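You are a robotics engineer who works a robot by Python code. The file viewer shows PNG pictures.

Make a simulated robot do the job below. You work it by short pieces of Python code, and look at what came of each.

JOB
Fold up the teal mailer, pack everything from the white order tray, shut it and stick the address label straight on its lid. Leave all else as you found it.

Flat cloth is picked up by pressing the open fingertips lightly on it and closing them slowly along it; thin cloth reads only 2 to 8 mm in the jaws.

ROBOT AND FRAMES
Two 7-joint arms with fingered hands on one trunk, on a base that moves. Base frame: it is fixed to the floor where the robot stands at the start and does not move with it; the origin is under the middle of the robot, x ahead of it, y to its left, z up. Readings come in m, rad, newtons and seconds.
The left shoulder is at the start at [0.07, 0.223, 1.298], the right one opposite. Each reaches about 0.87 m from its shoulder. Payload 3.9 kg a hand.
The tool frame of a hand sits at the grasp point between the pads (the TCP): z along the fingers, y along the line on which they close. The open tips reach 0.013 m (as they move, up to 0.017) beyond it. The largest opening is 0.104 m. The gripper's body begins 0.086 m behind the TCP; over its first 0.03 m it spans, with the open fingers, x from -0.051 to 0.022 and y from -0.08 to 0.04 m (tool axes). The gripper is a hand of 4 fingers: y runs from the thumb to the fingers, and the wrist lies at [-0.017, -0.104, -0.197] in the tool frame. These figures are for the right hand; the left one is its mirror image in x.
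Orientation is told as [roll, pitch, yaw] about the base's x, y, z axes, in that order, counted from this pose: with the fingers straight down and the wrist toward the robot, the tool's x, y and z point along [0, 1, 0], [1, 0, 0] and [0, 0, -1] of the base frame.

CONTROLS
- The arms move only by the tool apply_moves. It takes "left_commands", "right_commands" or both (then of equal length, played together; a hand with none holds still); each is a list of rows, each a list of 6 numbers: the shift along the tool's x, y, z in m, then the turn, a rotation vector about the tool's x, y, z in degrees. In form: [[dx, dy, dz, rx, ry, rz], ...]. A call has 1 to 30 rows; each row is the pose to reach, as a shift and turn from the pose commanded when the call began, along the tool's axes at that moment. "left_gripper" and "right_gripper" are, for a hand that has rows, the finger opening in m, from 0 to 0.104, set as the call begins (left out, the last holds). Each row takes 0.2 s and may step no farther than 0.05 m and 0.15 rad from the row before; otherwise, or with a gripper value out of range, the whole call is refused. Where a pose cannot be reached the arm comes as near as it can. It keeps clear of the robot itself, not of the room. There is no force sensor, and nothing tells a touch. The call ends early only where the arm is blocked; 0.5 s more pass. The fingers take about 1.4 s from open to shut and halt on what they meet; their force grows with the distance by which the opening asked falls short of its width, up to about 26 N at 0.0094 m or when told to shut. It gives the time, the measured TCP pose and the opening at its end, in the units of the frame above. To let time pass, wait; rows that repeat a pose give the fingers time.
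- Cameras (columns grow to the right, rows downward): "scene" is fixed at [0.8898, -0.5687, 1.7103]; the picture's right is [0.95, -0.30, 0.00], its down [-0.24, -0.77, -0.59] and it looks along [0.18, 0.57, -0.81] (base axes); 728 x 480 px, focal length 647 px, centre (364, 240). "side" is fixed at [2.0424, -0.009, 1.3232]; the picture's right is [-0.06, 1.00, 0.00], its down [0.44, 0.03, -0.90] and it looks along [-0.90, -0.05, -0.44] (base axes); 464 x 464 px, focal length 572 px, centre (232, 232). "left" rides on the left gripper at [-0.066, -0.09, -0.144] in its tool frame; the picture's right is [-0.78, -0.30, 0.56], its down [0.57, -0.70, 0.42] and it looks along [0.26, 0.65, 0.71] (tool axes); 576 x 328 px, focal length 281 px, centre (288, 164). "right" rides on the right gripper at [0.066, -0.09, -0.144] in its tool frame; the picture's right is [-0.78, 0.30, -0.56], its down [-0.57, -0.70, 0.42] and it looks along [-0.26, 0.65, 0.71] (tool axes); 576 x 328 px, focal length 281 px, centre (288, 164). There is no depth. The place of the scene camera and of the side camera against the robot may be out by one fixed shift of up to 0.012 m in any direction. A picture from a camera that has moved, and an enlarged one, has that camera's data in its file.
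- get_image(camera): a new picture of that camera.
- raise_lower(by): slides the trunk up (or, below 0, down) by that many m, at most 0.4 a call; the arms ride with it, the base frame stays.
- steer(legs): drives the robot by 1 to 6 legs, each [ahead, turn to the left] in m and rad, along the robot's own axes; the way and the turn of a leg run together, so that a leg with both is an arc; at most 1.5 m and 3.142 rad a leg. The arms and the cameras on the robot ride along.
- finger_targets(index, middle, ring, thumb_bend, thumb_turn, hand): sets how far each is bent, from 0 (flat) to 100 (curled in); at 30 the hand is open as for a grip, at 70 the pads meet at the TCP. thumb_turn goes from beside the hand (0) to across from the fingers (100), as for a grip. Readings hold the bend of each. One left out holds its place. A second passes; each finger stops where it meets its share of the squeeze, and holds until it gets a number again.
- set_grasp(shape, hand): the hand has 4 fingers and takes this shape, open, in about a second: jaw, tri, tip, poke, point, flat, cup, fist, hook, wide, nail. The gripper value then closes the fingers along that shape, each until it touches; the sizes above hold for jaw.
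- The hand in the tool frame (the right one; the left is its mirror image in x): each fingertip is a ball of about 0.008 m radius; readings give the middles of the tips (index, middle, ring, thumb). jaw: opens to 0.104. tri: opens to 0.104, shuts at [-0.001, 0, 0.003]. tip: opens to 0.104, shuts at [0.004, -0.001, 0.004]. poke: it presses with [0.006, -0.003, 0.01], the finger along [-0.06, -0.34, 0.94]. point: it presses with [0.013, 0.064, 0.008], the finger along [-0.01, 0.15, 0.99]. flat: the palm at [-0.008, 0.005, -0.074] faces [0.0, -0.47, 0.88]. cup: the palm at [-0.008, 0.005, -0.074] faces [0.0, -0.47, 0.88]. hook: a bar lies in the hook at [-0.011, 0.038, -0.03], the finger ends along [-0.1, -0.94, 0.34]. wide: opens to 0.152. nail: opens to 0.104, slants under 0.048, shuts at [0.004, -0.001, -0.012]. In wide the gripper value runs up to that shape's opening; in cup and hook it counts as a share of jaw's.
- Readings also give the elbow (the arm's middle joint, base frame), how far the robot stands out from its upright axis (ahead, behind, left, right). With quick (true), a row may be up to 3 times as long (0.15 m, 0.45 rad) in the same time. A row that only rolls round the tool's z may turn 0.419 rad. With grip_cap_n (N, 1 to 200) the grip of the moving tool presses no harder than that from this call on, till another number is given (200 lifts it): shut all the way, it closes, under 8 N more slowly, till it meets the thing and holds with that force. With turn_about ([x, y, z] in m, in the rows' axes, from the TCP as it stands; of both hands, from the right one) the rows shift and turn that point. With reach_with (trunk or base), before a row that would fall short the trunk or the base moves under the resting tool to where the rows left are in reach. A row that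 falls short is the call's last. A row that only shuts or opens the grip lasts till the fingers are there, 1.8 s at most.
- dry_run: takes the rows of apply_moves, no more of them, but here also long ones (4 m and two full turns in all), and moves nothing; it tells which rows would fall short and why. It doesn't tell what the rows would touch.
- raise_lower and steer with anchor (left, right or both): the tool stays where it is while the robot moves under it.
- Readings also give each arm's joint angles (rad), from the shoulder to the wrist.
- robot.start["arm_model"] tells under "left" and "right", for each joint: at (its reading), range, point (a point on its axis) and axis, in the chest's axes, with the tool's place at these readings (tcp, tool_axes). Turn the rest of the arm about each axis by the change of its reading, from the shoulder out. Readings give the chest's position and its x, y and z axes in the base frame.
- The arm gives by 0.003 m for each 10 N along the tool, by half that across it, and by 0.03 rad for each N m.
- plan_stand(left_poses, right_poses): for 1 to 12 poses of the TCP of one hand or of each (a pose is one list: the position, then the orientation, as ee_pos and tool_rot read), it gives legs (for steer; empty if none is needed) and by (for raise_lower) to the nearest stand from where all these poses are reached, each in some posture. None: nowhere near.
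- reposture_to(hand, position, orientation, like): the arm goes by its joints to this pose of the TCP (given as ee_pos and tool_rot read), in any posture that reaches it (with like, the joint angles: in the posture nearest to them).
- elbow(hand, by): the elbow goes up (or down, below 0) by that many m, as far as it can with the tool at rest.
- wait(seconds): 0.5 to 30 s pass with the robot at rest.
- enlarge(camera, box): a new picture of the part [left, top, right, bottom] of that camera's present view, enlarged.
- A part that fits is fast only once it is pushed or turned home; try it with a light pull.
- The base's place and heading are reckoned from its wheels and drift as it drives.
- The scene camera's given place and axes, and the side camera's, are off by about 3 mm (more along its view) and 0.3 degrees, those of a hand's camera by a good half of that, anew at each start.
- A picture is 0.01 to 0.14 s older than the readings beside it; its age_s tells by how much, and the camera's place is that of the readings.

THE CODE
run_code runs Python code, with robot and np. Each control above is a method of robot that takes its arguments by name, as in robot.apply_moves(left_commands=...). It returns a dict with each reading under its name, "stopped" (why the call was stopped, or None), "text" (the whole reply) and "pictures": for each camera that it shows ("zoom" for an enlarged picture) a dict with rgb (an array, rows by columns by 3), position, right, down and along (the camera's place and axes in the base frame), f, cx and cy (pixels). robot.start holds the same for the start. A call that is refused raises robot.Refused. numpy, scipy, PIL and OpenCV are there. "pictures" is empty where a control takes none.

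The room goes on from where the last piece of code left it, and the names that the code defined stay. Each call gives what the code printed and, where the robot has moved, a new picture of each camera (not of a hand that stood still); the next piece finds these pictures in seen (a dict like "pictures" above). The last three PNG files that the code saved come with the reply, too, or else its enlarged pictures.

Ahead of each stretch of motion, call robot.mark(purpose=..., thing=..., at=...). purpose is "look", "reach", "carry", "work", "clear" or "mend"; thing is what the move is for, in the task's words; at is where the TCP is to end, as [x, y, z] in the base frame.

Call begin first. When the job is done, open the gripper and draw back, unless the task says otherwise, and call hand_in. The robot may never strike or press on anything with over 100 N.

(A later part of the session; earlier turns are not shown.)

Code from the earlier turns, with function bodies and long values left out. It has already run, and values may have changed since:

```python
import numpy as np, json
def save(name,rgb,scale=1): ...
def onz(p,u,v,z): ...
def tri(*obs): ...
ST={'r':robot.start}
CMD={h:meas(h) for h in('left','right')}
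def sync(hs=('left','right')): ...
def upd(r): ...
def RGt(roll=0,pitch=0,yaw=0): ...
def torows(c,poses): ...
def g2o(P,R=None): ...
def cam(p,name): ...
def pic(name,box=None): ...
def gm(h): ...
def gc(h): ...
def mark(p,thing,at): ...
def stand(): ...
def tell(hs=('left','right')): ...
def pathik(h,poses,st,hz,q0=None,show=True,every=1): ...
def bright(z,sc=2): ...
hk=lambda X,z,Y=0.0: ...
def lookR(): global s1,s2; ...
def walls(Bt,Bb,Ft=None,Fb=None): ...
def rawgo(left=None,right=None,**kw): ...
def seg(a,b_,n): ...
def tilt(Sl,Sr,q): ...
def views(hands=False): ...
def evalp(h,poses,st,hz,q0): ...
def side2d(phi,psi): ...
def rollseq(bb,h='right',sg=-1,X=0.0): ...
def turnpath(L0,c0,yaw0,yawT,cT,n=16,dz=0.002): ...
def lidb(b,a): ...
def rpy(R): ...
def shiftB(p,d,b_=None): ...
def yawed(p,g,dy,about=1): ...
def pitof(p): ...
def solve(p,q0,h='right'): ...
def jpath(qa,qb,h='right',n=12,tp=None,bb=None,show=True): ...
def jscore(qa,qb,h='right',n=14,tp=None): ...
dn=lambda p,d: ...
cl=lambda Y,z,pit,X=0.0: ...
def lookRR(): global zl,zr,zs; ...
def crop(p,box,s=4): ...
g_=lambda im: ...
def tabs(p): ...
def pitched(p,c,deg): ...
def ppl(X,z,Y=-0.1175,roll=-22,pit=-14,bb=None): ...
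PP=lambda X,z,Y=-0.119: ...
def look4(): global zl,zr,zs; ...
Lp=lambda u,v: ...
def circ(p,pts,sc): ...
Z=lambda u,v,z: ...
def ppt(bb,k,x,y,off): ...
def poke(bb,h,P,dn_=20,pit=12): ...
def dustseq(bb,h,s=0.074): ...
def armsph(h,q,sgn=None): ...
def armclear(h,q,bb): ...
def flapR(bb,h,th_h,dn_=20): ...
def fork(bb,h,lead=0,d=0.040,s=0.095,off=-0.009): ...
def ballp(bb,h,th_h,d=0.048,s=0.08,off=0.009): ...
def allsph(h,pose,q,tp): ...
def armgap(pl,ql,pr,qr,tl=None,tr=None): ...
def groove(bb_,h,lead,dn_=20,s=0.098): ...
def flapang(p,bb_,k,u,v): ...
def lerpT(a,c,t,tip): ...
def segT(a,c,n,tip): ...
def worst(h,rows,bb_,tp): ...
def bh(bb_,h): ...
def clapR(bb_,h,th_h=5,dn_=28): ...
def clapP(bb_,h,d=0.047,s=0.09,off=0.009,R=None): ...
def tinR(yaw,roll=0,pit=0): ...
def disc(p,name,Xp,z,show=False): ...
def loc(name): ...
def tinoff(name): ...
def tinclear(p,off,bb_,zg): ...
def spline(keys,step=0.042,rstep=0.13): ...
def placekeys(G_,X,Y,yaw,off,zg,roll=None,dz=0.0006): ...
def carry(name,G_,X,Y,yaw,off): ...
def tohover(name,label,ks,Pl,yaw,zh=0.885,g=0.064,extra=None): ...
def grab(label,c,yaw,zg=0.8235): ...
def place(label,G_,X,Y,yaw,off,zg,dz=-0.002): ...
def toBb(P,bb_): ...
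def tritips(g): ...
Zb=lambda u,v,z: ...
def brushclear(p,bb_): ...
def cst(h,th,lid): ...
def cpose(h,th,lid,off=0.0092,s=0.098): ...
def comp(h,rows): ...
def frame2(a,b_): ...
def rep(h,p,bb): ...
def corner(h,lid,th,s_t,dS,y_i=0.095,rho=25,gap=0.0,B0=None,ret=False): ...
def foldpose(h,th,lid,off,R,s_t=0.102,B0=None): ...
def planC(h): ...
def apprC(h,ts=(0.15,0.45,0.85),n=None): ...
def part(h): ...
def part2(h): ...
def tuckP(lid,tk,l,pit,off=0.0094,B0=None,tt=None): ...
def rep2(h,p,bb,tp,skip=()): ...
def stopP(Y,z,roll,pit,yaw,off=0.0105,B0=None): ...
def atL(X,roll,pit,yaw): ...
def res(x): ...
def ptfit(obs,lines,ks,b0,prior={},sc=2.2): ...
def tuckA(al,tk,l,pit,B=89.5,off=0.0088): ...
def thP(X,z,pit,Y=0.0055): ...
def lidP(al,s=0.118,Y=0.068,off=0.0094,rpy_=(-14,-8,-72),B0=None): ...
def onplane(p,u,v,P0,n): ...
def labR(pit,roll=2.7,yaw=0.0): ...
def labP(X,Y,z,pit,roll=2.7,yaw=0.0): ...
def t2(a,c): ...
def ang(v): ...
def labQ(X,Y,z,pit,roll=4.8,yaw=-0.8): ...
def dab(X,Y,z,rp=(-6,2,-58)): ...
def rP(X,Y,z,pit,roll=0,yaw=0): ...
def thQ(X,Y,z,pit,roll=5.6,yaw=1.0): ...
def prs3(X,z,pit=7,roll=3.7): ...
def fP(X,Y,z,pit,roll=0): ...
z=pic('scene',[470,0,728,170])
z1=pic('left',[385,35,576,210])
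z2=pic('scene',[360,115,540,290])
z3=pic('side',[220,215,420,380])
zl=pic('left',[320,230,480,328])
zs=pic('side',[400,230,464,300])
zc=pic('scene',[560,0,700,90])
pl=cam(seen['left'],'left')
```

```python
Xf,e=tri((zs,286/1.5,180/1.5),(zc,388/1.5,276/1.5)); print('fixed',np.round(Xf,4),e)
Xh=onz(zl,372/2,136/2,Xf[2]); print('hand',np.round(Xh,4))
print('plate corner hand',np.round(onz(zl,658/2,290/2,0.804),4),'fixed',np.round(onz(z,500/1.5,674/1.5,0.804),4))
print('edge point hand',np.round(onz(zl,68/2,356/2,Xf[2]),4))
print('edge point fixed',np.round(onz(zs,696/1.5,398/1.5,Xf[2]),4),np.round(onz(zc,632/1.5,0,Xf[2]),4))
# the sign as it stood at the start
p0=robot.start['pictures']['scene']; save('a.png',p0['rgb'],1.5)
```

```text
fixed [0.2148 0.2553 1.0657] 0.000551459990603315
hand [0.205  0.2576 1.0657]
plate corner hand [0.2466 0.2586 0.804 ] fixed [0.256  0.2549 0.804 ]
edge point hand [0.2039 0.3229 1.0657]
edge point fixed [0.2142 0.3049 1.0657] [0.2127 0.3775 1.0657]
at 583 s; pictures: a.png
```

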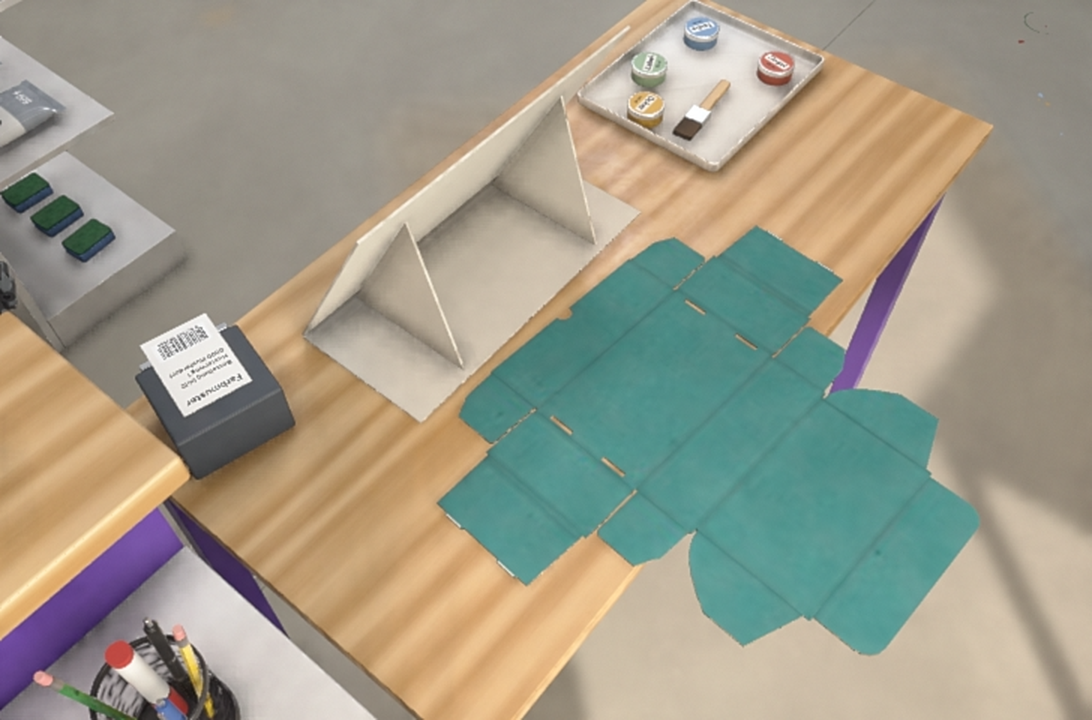

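```python
Rs_=RGt(0,22,1.2); Pg=np.array([0.185,0.467,1.036])
Pl,Rl=gc('left')
pre=Pg-0.075*Rs_[:,2]
app=spline([(Pl,Rl),(pre+np.array([0.0,-0.035,0.04]),RGt(0,19,0.5)),(pre,Rs_)],step=0.044)+seg((pre,Rs_),(Pg,Rs_),3)
o=pathik('left',app,stand(),1.46,every=2)
d=robot.dry_run(left_commands=torows(CMD['left'],[g2o(*w) for w in app])); print(d['text'][:60])
assert 'every row' in d['text']
mark('reach','sign (to put it back)',Pg)
r=rawgo(left=app,left_gripper=0.07,grip_cap_n=200)
assert not r.get('stopped')
tell(['left'])
r=rawgo(left=[(Pg,Rs_)],left_gripper=0.0)
tell(['left']); print(r['left_fingertips'])
```

```text
l 0 [0.186 0.296 1.223] e 0.0000 q [ 1.11  1.61 -1.38  2.01  1.07 -0.69  0.9 ] mg 0.50(4) elb [-0.23  0.45  1.51] wr [0.08 0.32 1.42]
l 2 [0.204 0.362 1.194] e 0.0000 q [ 1.12  1.5  -1.37  1.72  1.39 -0.78  0.56] mg 0.79(4) elb [-0.21  0.45  1.5 ] wr [0.13 0.38 1.4 ]
l 4 [0.213 0.419 1.156] e 0.0000 q [ 1.1   1.34 -1.35  1.37  1.57 -0.91  0.29] mg 1.09(6) elb [-0.17  0.43  1.47] wr [0.17 0.44 1.37]
l 6 [0.213 0.468 1.106] e 0.0000 q [ 1.05  1.14 -1.32  0.97  1.67 -0.98  0.05] mg 0.93(4) elb [-0.14  0.4   1.43] wr [0.19 0.48 1.33]
l 8 [0.194 0.467 1.059] e 0.0000 q [ 0.96  1.13 -1.31  1.    1.64 -0.9   0.07] mg 0.97(4) elb [-0.15  0.4   1.41] wr [0.17 0.48 1.28]
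l 9 [0.185 0.467 1.036] e 0.0000 q [ 0.92  1.12 -1.31  1.    1.63 -0.85  0.07] mg 0.97(4) elb [-0.15  0.4   1.4 ] wr [0.16 0.48 1.26]
every row is in reach
left fingertips at the last pose, as n
left P [0.1829 0.4669 1.0366] rpy [ 0.1 21.8  1.2] err mm [-2.1 -0.1  0.6] gap 0.0697 bend [43.0, 43.0, 43.0, 43.0, 99.0] q [ 0.97  1.13 -1.41  1.02  1.68 -0.81  0.08] elb [-0.15  0.4   1.42]
t 587.7 chest z 1.4617
left P [0.183  0.4672 1.0368] rpy [-0.2 21.7  1.2] err mm [-2.   0.2  0.8] gap 0.0001 bend [71.0, 71.0, 71.0, 69.0, 100.0] q [ 0.97  1.13 -1.41  1.02  1.68 -0.81  0.07] elb [-0.15  0.4   1.42]
t 591.6 chest z 1.4622
[[-0.0073, 0.0047, 0.0035], [0.0109, 0.0047, 0.0048], [0.0301, 0.0031, -0.0002], [0.0003, -0.0086, 0.0022]]
at 592 s; pictures: scene, left, side
```

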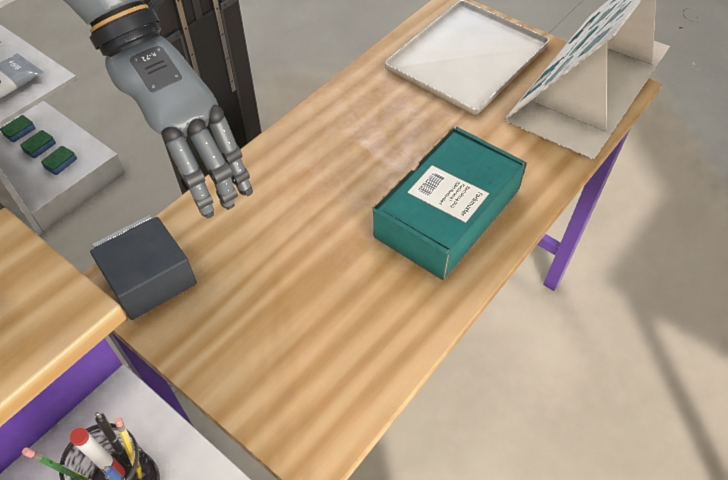

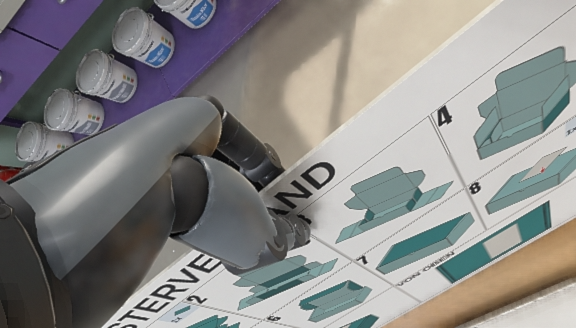

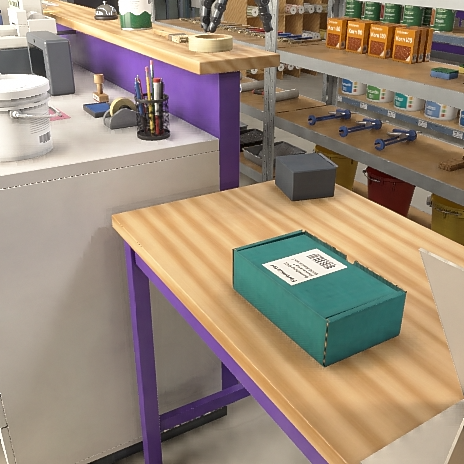

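```python
SIGNPOLY=None
Rc_=RGt(0,22,-0.5)
lift=[(np.array([0.172,0.467,1.0445]),Rs_),(np.array([0.152,0.467,1.054]),RGt(0,22,1)),(np.array([0.134,0.467,1.064]),RGt(0,22,0.6)),(np.array([0.126,0.467,1.082]),RGt(0,22,0.2)),(np.array([0.124,0.466,1.11]),Rc_),(np.array([0.123,0.465,1.135]),Rc_),(np.array([0.123,0.465,1.15]),Rc_)]
mark('carry','sign (back to its place)',[-0.0705,-0.107,1.036])
r=rawgo(left=lift)
tell(['left']); print(r['left_fingertips'])
```

```text
left P [0.1209 0.4662 1.1522] rpy [ 0.2 21.8 -0.7] err mm [-2.1  1.2  2.2] gap 0.0001 bend [71.0, 71.0, 71.0, 69.0, 100.0] q [ 1.05  1.58 -1.4   1.59  1.66 -0.9   0.22] elb [-0.23  0.46  1.5 ]
t 594.1 chest z 1.4614
[[-0.0073, 0.0047, 0.0035], [0.011, 0.0039, 0.0038], [0.0295, 0.0018, 0.0006], [-0.0002, -0.009, 0.0015]]
at 594 s; pictures: scene, left, side
```

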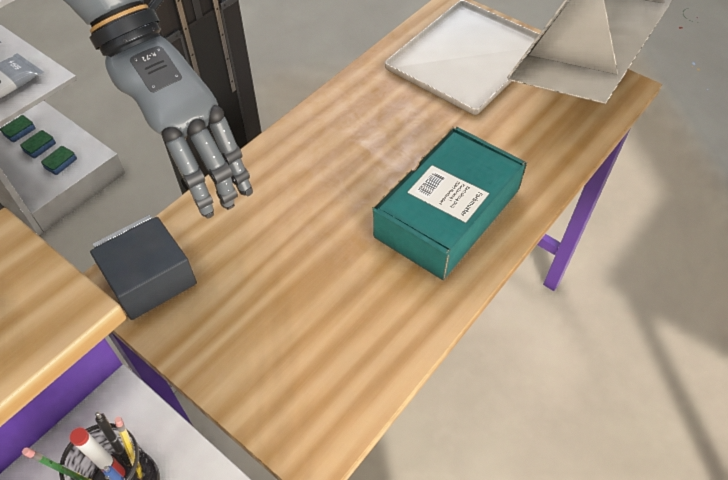

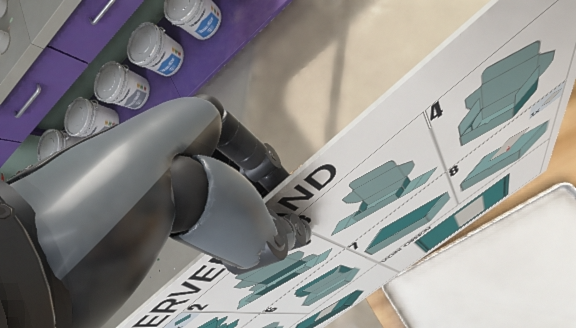

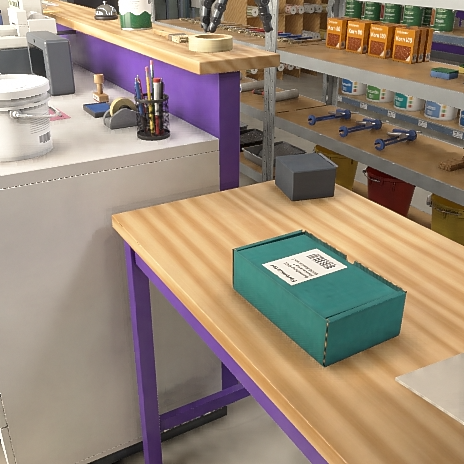

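```python
pl=cam(seen['left'],'left'); pc=cam(seen['scene'],'scene'); ps=cam(seen['side'],'side')
dH=np.array([0.0096,-0.003,0])
pl2=dict(pl); pl2['position']=pl['position']+dH
Xfoot,e=tri((pc,508,78),(pl2,543,177)); print('foot corner',np.round(Xfoot,4),round(e,4))
Xfar,e=tri((pc,605,102),(ps,396,378)); print('far corner',np.round(Xfar,4),round(e,4))
P,R=gm('left'); print('rel foot',np.round(Xfoot-P-dH,4),'rel far',np.round(Xfar-P-dH,4))
if Xfoot[2]>0.87:
    r=upd(robot.steer(legs=[[-0.15,0.0]]))
    sync(); tell(); print(stand())
```

```text
foot corner [0.0538 0.2622 0.8918] 0.0016
far corner [0.2427 0.2723 0.9279] 0.0001
rel foot [-0.0767 -0.201  -0.2604] rel far [ 0.1122 -0.1909 -0.2243]
left P [-0.0312  0.4654  1.1538] rpy [ 0.2 21.6 -0.5] err mm [0. 0. 0.] gap 0.0001 bend [71.0, 71.0, 71.0, 69.0, 100.0] q [ 1.05  1.59 -1.4   1.59  1.66 -0.9   0.22] elb [-0.38  0.45  1.5 ]
right P [-0.13   -0.415   1.1985] rpy [ -0.1  -3.  -11.4] err mm [0. 0. 0.] gap 0.1029 bend [31.0, 30.0, 30.0, 29.0, 98.0] q [-0.46  0.94  0.17  2.46  0.52 -1.25  0.73] elb [-0.58 -0.49  1.3 ]
t 596.0 chest z 1.4619
(np.float64(-0.5650937432323303), np.float64(-0.03695300174604264), np.float64(0.25423362886863354))
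at 596 s; pictures: scene, right, left, side
```

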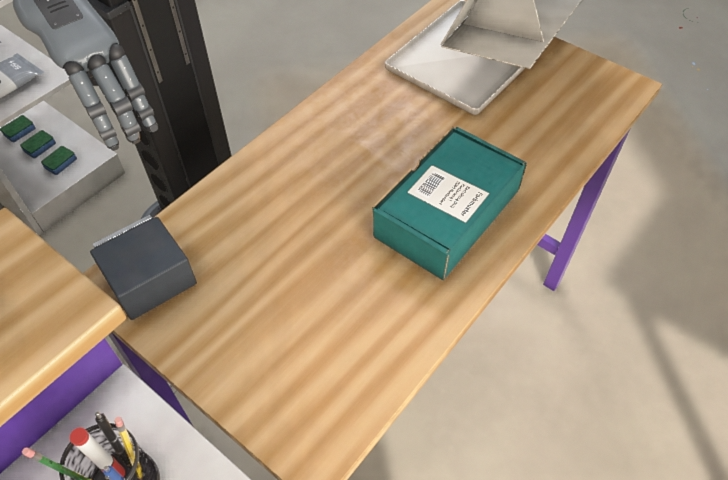

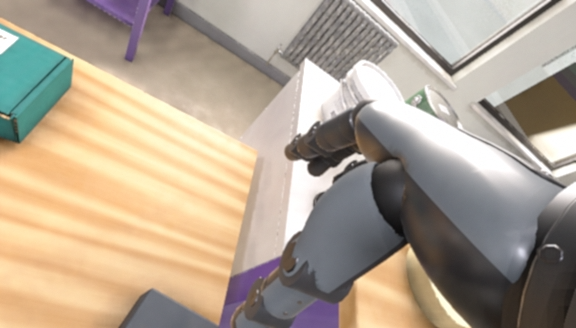

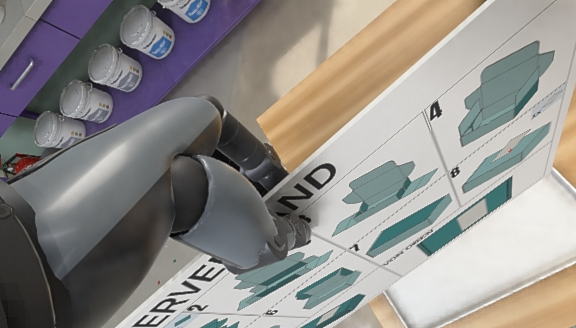

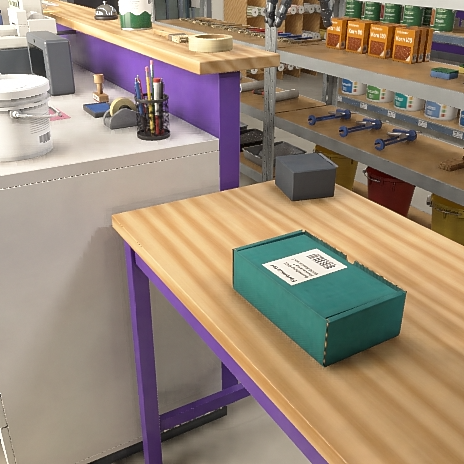

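```python
p0c=cam(robot.start['pictures']['scene'],'scene')
S0=[onz(p0c,u/1.5,v/1.5,0.804) for u,v in [(304,335),(421,421),(640,211)]]; print('start corners',np.round(S0,4))
pc=cam(seen['scene'],'scene'); P,R=gm('left')
relfoot=Xfoot-np.array([0.1209,0.4662,1.1522])-dH
dH2=onz(pc,443,43,P[2]+relfoot[2])-(P+relfoot); print('dH now',np.round(dH2,4))
Rf_=RGt(0,22,-3.3)
Pl,Rl=gc('left')
Pland=np.array([-0.127,-0.116,1.061])
carry=spline([(Pl,Rl),(np.array([-0.088,0.27,1.155]),RGt(0,22,-1.5)),(np.array([-0.122,-0.03,1.135]),RGt(0,22,-3)),(Pland+np.array([0,0.004,0.034]),Rf_)],step=0.036)
carry+= [(Pland+np.array([0,0,0.018]),Rf_)]
o=pathik('left',carry,stand(),1.46,every=3)
print('gap to right arm',armgap(carry[-1],o[-1][0],gm('right'),ST['r']['right_joint angles']))
d=robot.dry_run(left_commands=torows(CMD['left'],[g2o(*w) for w in carry])); print(len(carry),d['text'][:60])
assert 'every row' in d['text'] and np.abs(dH2-dH).max()<0.012
r=rawgo(left=carry)
tell(['left']); print(r['left_fingertips'])
```

```text
start corners [[-0.2055 -0.3147  0.804 ]
 [-0.014  -0.3163  0.804 ]
 [-0.0146  0.102   0.804 ]]
dH now [0.0049 0.0069 0.    ]
l 0 [-0.042  0.436  1.154] e 0.0000 q [ 1.02  1.64 -1.38  1.73  1.59 -0.89  0.34] mg 0.78(4) elb [-0.39  0.46  1.51] wr [-0.07  0.45  1.38]
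l 3 [-0.071  0.345  1.155] e 0.0000 q [ 1.    1.68 -1.37  2.04  1.39 -0.91  0.67] mg 0.48(4) elb [-0.4   0.46  1.51] wr [-0.09  0.36  1.38]
l 6 [-0.091  0.254  1.155] e 0.0000 q [ 1.    1.6  -1.34  2.22  1.22 -1.    0.95] mg 0.29(4) elb [-0.39  0.46  1.5 ] wr [-0.11  0.27  1.38]
l 9 [-0.104  0.159  1.152] e 0.0000 q [ 1.02  1.4  -1.33  2.3   1.08 -1.16  1.21] mg 0.22(4) elb [-0.34  0.44  1.47] wr [-0.13  0.18  1.37]
l 12 [-0.114  0.064  1.146] e 0.0000 q [ 1.07  1.12 -1.37  2.27  0.99 -1.31  1.41] mg 0.25(4) elb [-0.28  0.4   1.43] wr [-0.14  0.08  1.37]
l 15 [-0.122 -0.027  1.135] e 0.0000 q [ 1.15  0.83 -1.42  2.14  0.96 -1.4   1.56] mg 0.37(4) elb [-0.23  0.33  1.41] wr [-0.14 -0.01  1.36]
l 18 [-0.127 -0.112  1.095] e 0.0000 q [ 1.19  0.52 -1.51  1.9   0.92 -1.38  1.65] mg 0.61(4) elb [-0.21  0.25  1.38] wr [-0.15 -0.09  1.32]
l 19 [-0.127 -0.116  1.079] e 0.0000 q [ 1.17  0.5  -1.54  1.86  0.89 -1.35  1.65] mg 0.65(4) elb [-0.21  0.24  1.37] wr [-0.15 -0.1   1.3 ]
gap to right arm (0.146, 'cam', 'cam')
20 every row is in reach
left fingertips at the last pose, as n
left P [-0.1255 -0.1152  1.0741] rpy [ 0.1 22.1 -3. ] err mm [ 1.5  0.8 -4.9] gap 0.0001 bend [71.0, 71.0, 71.0, 69.0, 100.0] q [ 1.18  0.49 -1.56  1.86  0.9  -1.34  1.66] elb [-0.21  0.24  1.38]
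t 600.4 chest z 1.4606
[[-0.0073, 0.0047, 0.0035], [0.011, 0.0039, 0.0038], [0.0295, 0.003, 0.0001], [-0.0002, -0.009, 0.0015]]
at 600 s; pictures: scene, left, side
```

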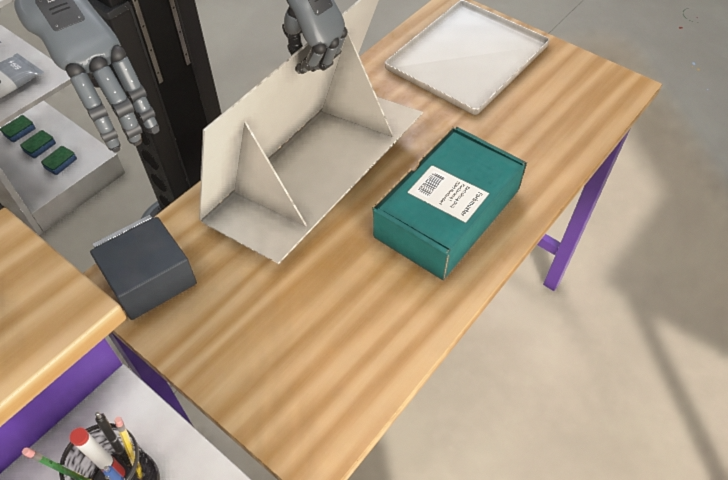

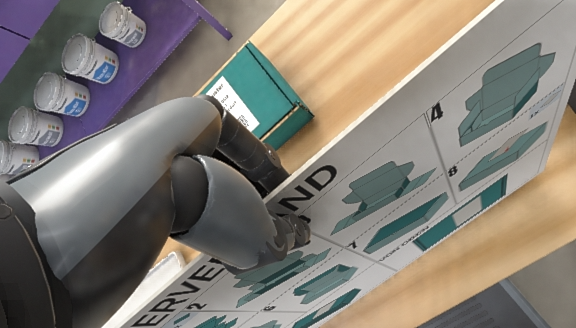

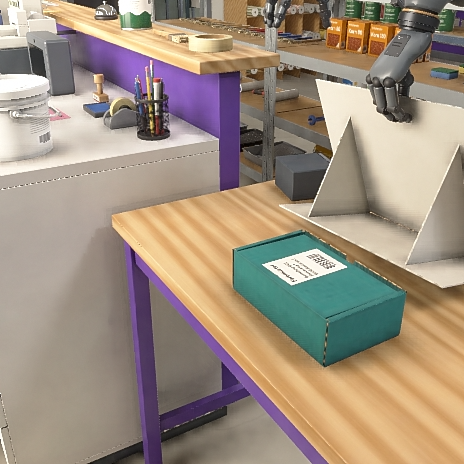

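```python
pc=cam(seen['scene'],'scene'); ps=cam(seen['side'],'side')
A,e=tri((pc,279,264),(ps,279,206)); print('far right',np.round(A,4),round(e,4))
B,e=tri((pc,422,112),(ps,441,286)); print('far left',np.round(B,4),round(e,4))
T_,e=tri((pc,203,129),(ps,316,81)); print('top right',np.round(T_,4),round(e,4))
Ft=onz(pc,201,220,A[2]-0.036); print('foot right',np.round(Ft,4))
print('yaw',np.degrees(np.arctan2(-(B-A)[0],(B-A)[1])))
```

```text
far right [-0.0145 -0.3124  0.8489] 0.0002
far left [-0.0312  0.1028  0.8677] 0.001
top right [-0.1036 -0.3253  1.0992] 0.0027
foot right [-0.2068 -0.3148  0.8129]
yaw 2.3029249641867917
at 600 s; pictures: none, as the robot has not moved
```

```python
Rf_=RGt(0,22,-5.0)
land=[(np.array([-0.123,-0.116,1.069]),RGt(0,22,-4.4)),(np.array([-0.118,-0.116,1.060]),Rf_),(np.array([-0.105,-0.116,1.053]),Rf_),(np.array([-0.092,-0.116,1.047]),Rf_),(np.array([-0.083,-0.116,1.042]),Rf_),(np.array([-0.080,-0.116,1.040]),Rf_)]
r=rawgo(left=land)
tell(['left']); print(r['left_fingertips'])
```

```text
left P [-0.0767 -0.1177  1.0392] rpy [ 0.  22.1 -5. ] err mm [ 3.3 -1.7 -0.8] gap 0.0001 bend [71.0, 71.0, 71.0, 69.0, 100.0] q [ 1.16  0.41 -1.57  1.62  0.91 -1.22  1.51] elb [-0.21  0.22  1.36]
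t 602.1 chest z 1.4607
[[-0.0073, 0.0047, 0.0035], [0.011, 0.0039, 0.0038], [0.0303, 0.0041, 0.0005], [0.0006, -0.0081, 0.0024]]
at 602 s; pictures: scene, left, side
```

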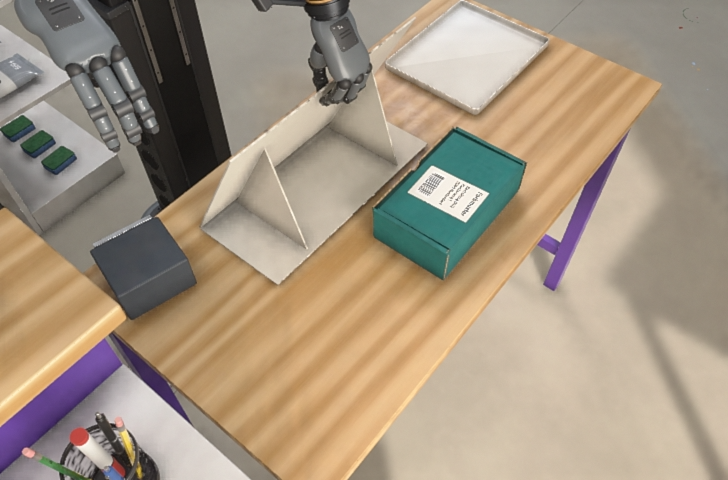

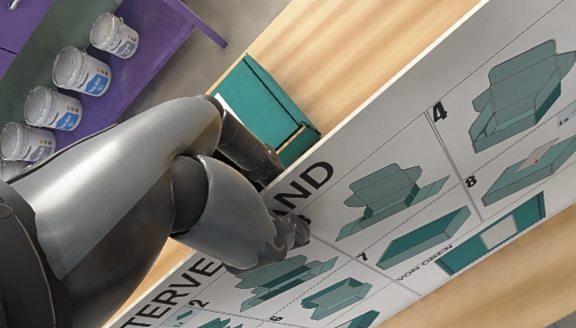

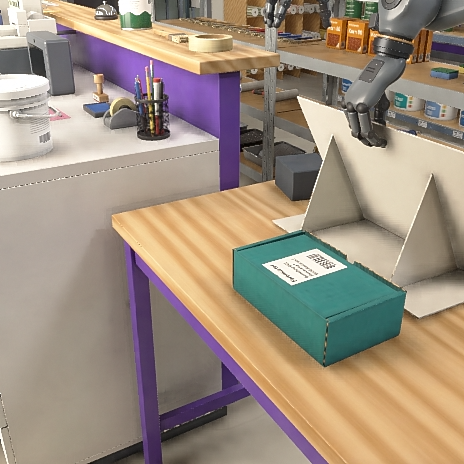

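```python
pc=cam(seen['scene'],'scene'); ps=cam(seen['side'],'side')
A,e=tri((pc,278,284),(ps,274,221)); print('far right',np.round(A,4),round(e,4))
B,e=tri((pc,427,144),(ps,418,317)); print('far left',np.round(B,4),round(e,4))
T_,e=tri((pc,230,158),(ps,297,96)); print('top right',np.round(T_,4),round(e,4))
print('foot right',np.round(onz(pc,202,228,0.804),4))
```

```text
far right [-0.0113 -0.3251  0.8092] 0.0011
far left [-0.0056  0.0898  0.8106] 0.0003
top right [-0.0581 -0.3253  1.0738] 0.0021
foot right [-0.1986 -0.3224  0.804 ]
at 602 s; pictures: none, as the robot has not moved
```

```python
Pe=np.array([-0.0785,-0.115,1.0345])
r=rawgo(left=[(Pe,Rf_)])
assert not r.get('stopped')
up=Pe-0.08*Rf_[:,2]
away=seg((Pe,Rf_),(up,Rf_),3)+spline([(up,Rf_),(np.array([-0.06,-0.04,1.17]),RGt(0,17,-5)),(np.array([-0.15,0.24,1.20]),RGt(0,0,0))],step=0.046)
o=pathik('left',away,stand(),1.46,every=3)
d=robot.dry_run(left_commands=torows(CMD['left'],[g2o(*w) for w in away])); print(len(away),d['text'][:200])
mark('clear','sign',away[-1][0])
r=rawgo(left=[(Pe,Rf_)],left_gripper=0.07)
tell(['left'])
if 'every row' in d['text'] and r['left_finger_gap']>0.055:
    r=rawgo(left=away,left_gripper=0.104)
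    tell()
```

```text
l 0 [-0.069 -0.116  1.059] e 0.0000 q [ 1.19  0.43 -1.54  1.63  0.95 -1.24  1.48] mg 0.77(6) elb [-0.21  0.22  1.37] wr [-0.09 -0.1   1.28]
l 3 [-0.052 -0.088  1.139] e 0.0000 q [ 1.28  0.59 -1.45  1.8   1.04 -1.33  1.46] mg 0.68(6) elb [-0.2   0.26  1.42] wr [-0.08 -0.07  1.36]
l 6 [-0.071  0.01   1.181] e 0.0000 q [ 1.24  0.98 -1.43  2.18  0.94 -1.31  1.49] mg 0.33(4) elb [-0.24  0.36  1.45] wr [-0.12  0.03  1.4 ]
l 9 [-0.104  0.119  1.195] e 0.0000 q [ 1.05  1.43 -1.38  2.48  0.74 -1.18  1.47] mg 0.03(4) elb [-0.34  0.44  1.48] wr [-0.18  0.14  1.4 ]
l 12 [-0.15  0.24  1.2 ] e 0.0005 q [-0.02 -0.37  0.1   2.48 -0.22 -1.76 -0.36] mg 0.03(4) elb [-0.47  0.08  1.19] wr [-0.25  0.26  1.4 ]
13 every row is in reach
left fingertips at the last pose, as now bent (base frame): [[1.344, 0.447, 1.196], [1.357, 0.458, 1.195], [1.373, 0.47, 1.198], [1.341, 0.461, 1.197]]
left P [-0.0768 -0.1146  1.0329] rpy [ 0.2 22.1 -4.9] err mm [ 1.7  0.4 -1.6] gap 0.0683 bend [43.0, 43.0, 43.0, 44.0, 99.0] q [ 1.16  0.41 -1.58  1.61  0.9  -1.21  1.5 ] elb [-0.21  0.22  1.36]
t 605.0 chest z 1.4611
left P [-0.148   0.238   1.1989] rpy [ 0.2 -0.1  0.2] err mm [ 2.  -2.  -1.1] gap 0.0972 bend [30.0, 30.0, 30.0, 35.0, 98.0] q [-0.12 -0.14  0.01  2.51 -0.07 -1.75 -0.15] elb [-0.5   0.15  1.17]
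right P [-0.1279 -0.415   1.1962] rpy [ -0.2  -3.  -11.6] err mm [ 2.1 -0.1 -2.3] gap 0.1029 bend [31.0, 30.0, 30.0, 29.0, 98.0] q [-0.46  0.94  0.17  2.46  0.52 -1.25  0.72] elb [-0.57 -0.49  1.3 ]
t 609.9 chest z 1.4608
at 610 s; pictures: scene, left, side
```

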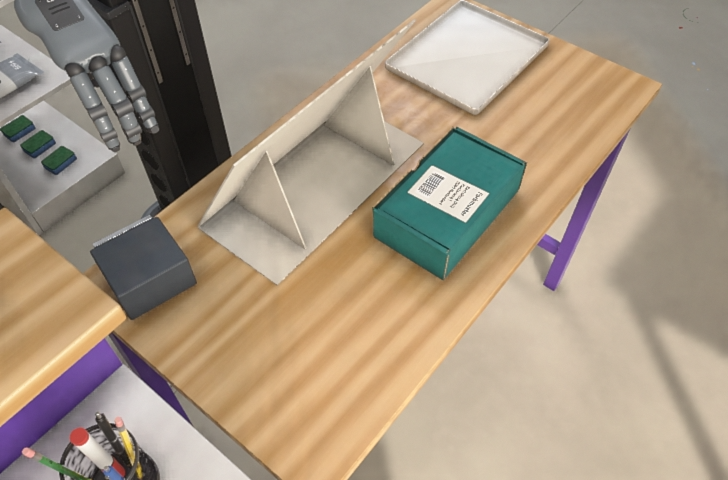

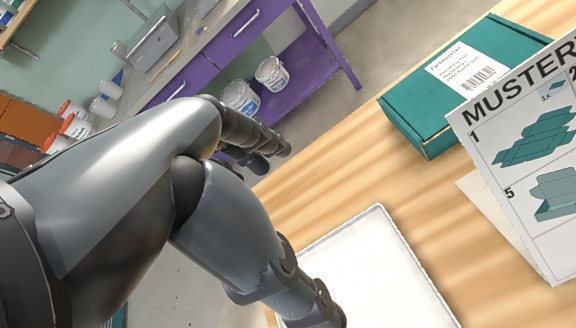

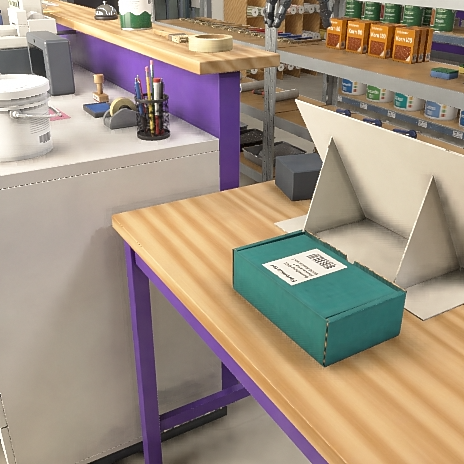

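```python
pc=pic('scene'); ps=pic('side')
S1=[onz(pc,u,v,0.804) for u,v in [(199,227),(276,284),(424,144)]]
print('sign corners now',np.round(S1,4)); print('shift mm',np.round((np.array(S1)-np.array(S0))*1000,0)[:,:2])
st=robot.start['pictures']
save('a.png',np.hstack([st['scene']['rgb'],pc['rgb']]),1.3)
save('b.png',np.hstack([st['side']['rgb'],ps['rgb']]),2)
z2=pic('scene',[360,115,540,290]); save('c.png',z2['rgb'],1.6)
zz=pic('scene',[400,155,500,230])
```

```text
sign corners now [[-0.2044 -0.3242  0.804 ]
 [-0.0154 -0.3257  0.804 ]
 [-0.0133  0.0916  0.804 ]]
shift mm [[  1.  -9.]
 [ -1.  -9.]
 [  1. -10.]]
at 615 s; pictures: a.png, b.png, c.png
```

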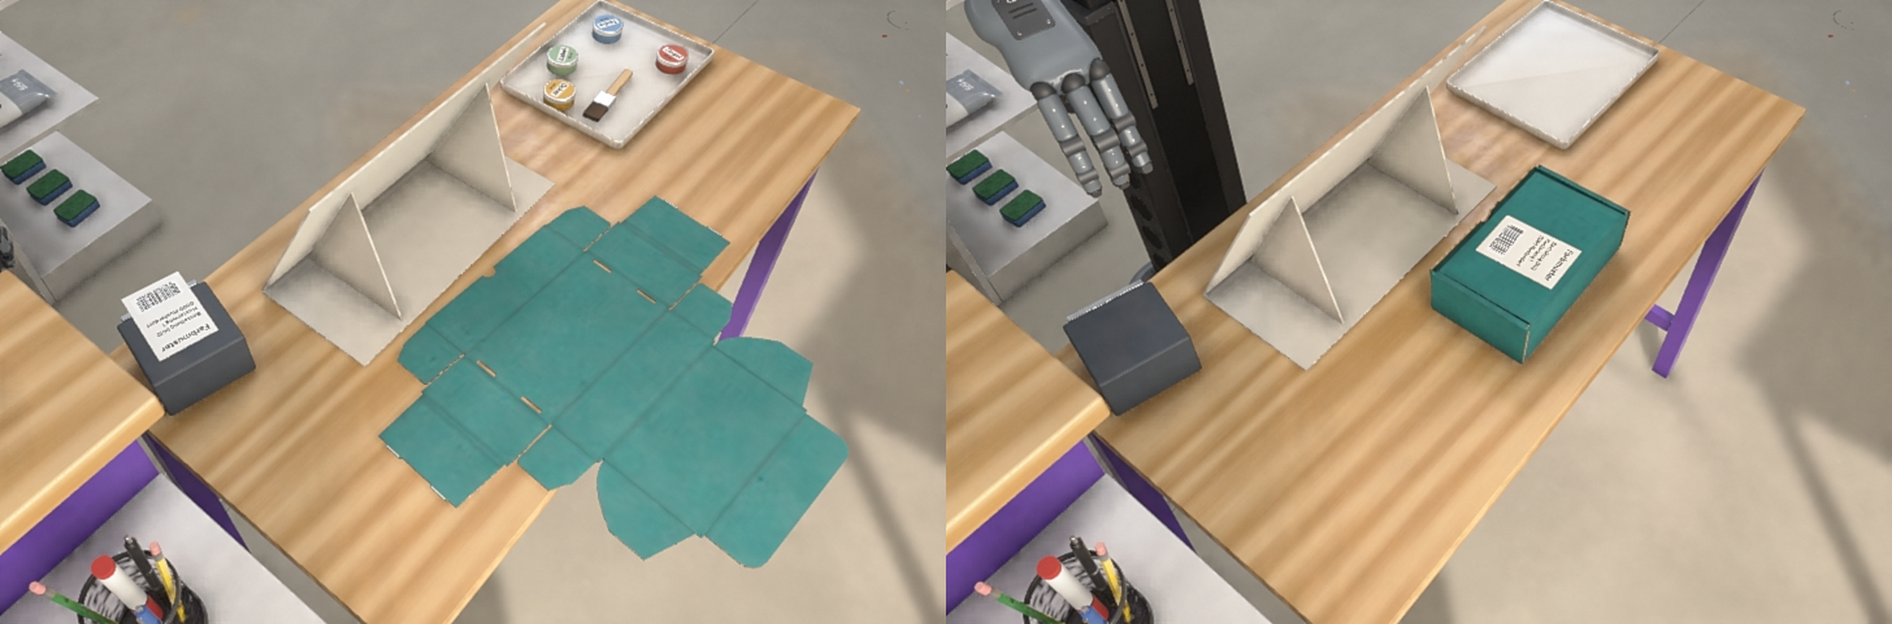

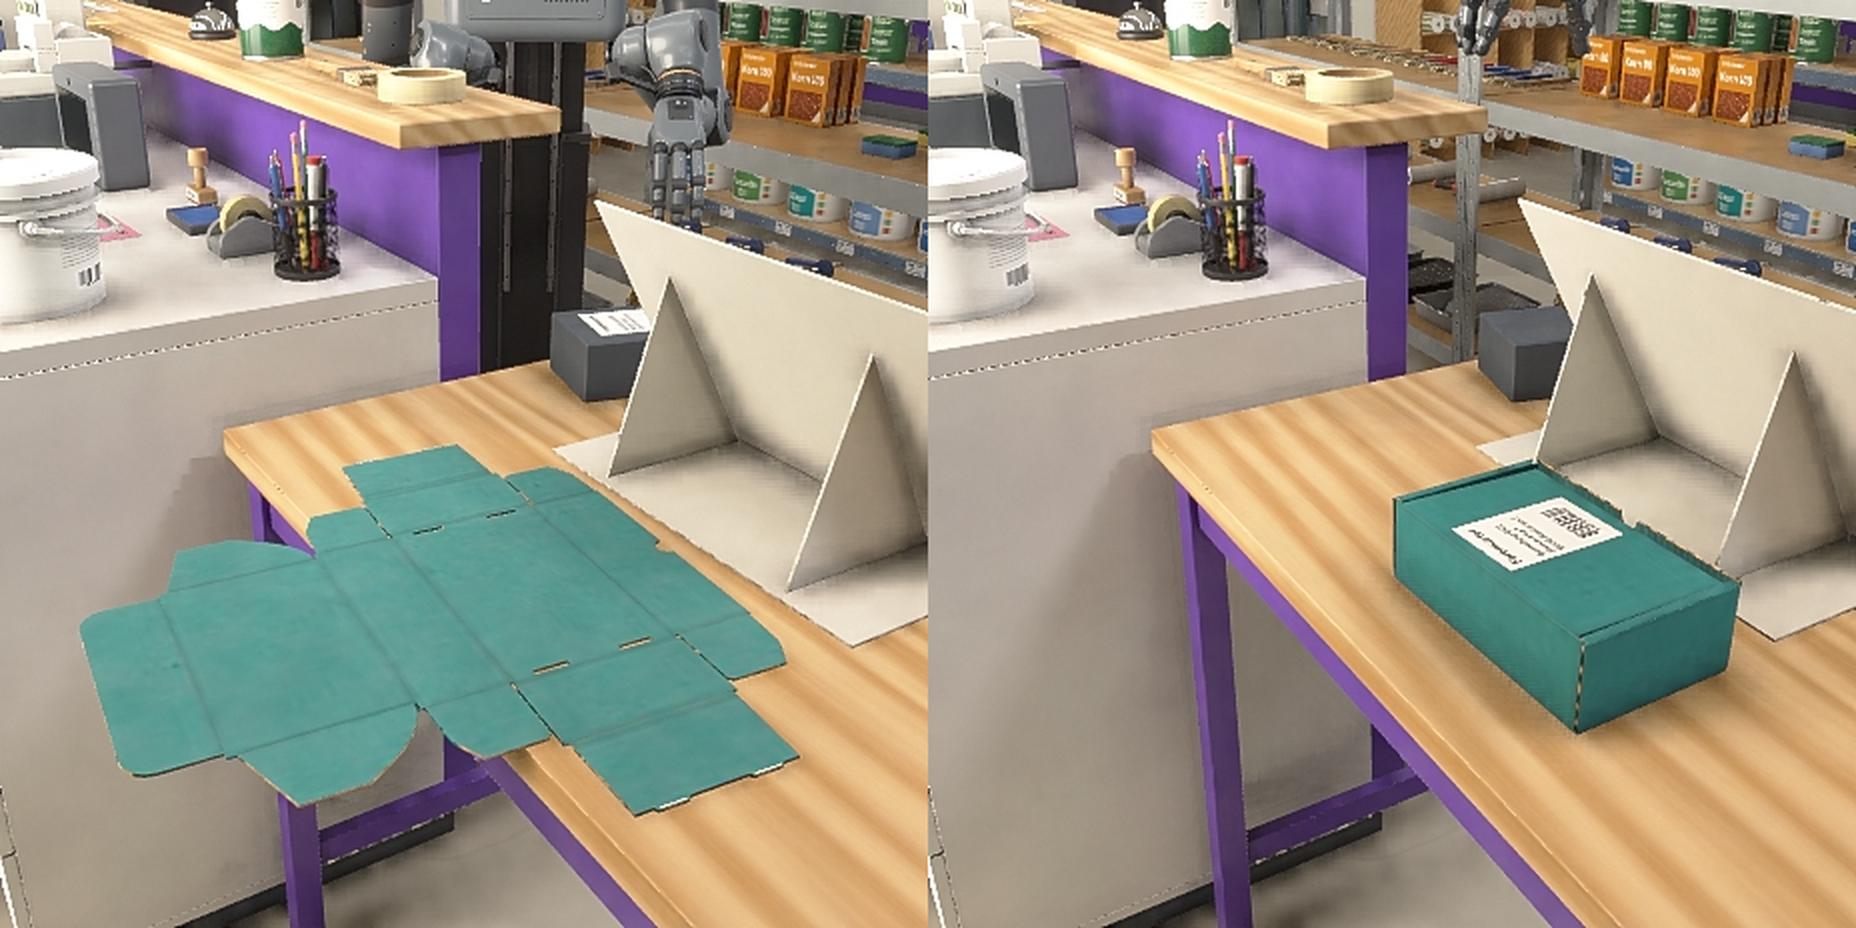

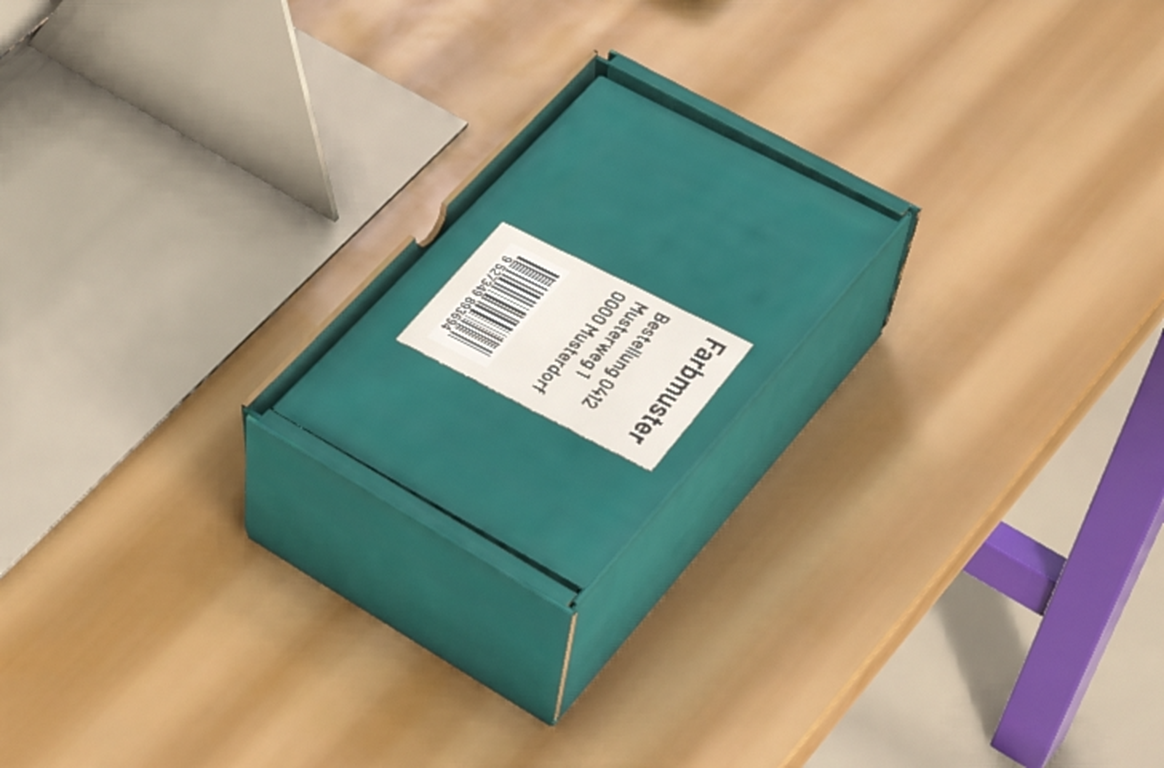

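Request:
hand_in()

```text
Handed in.
```

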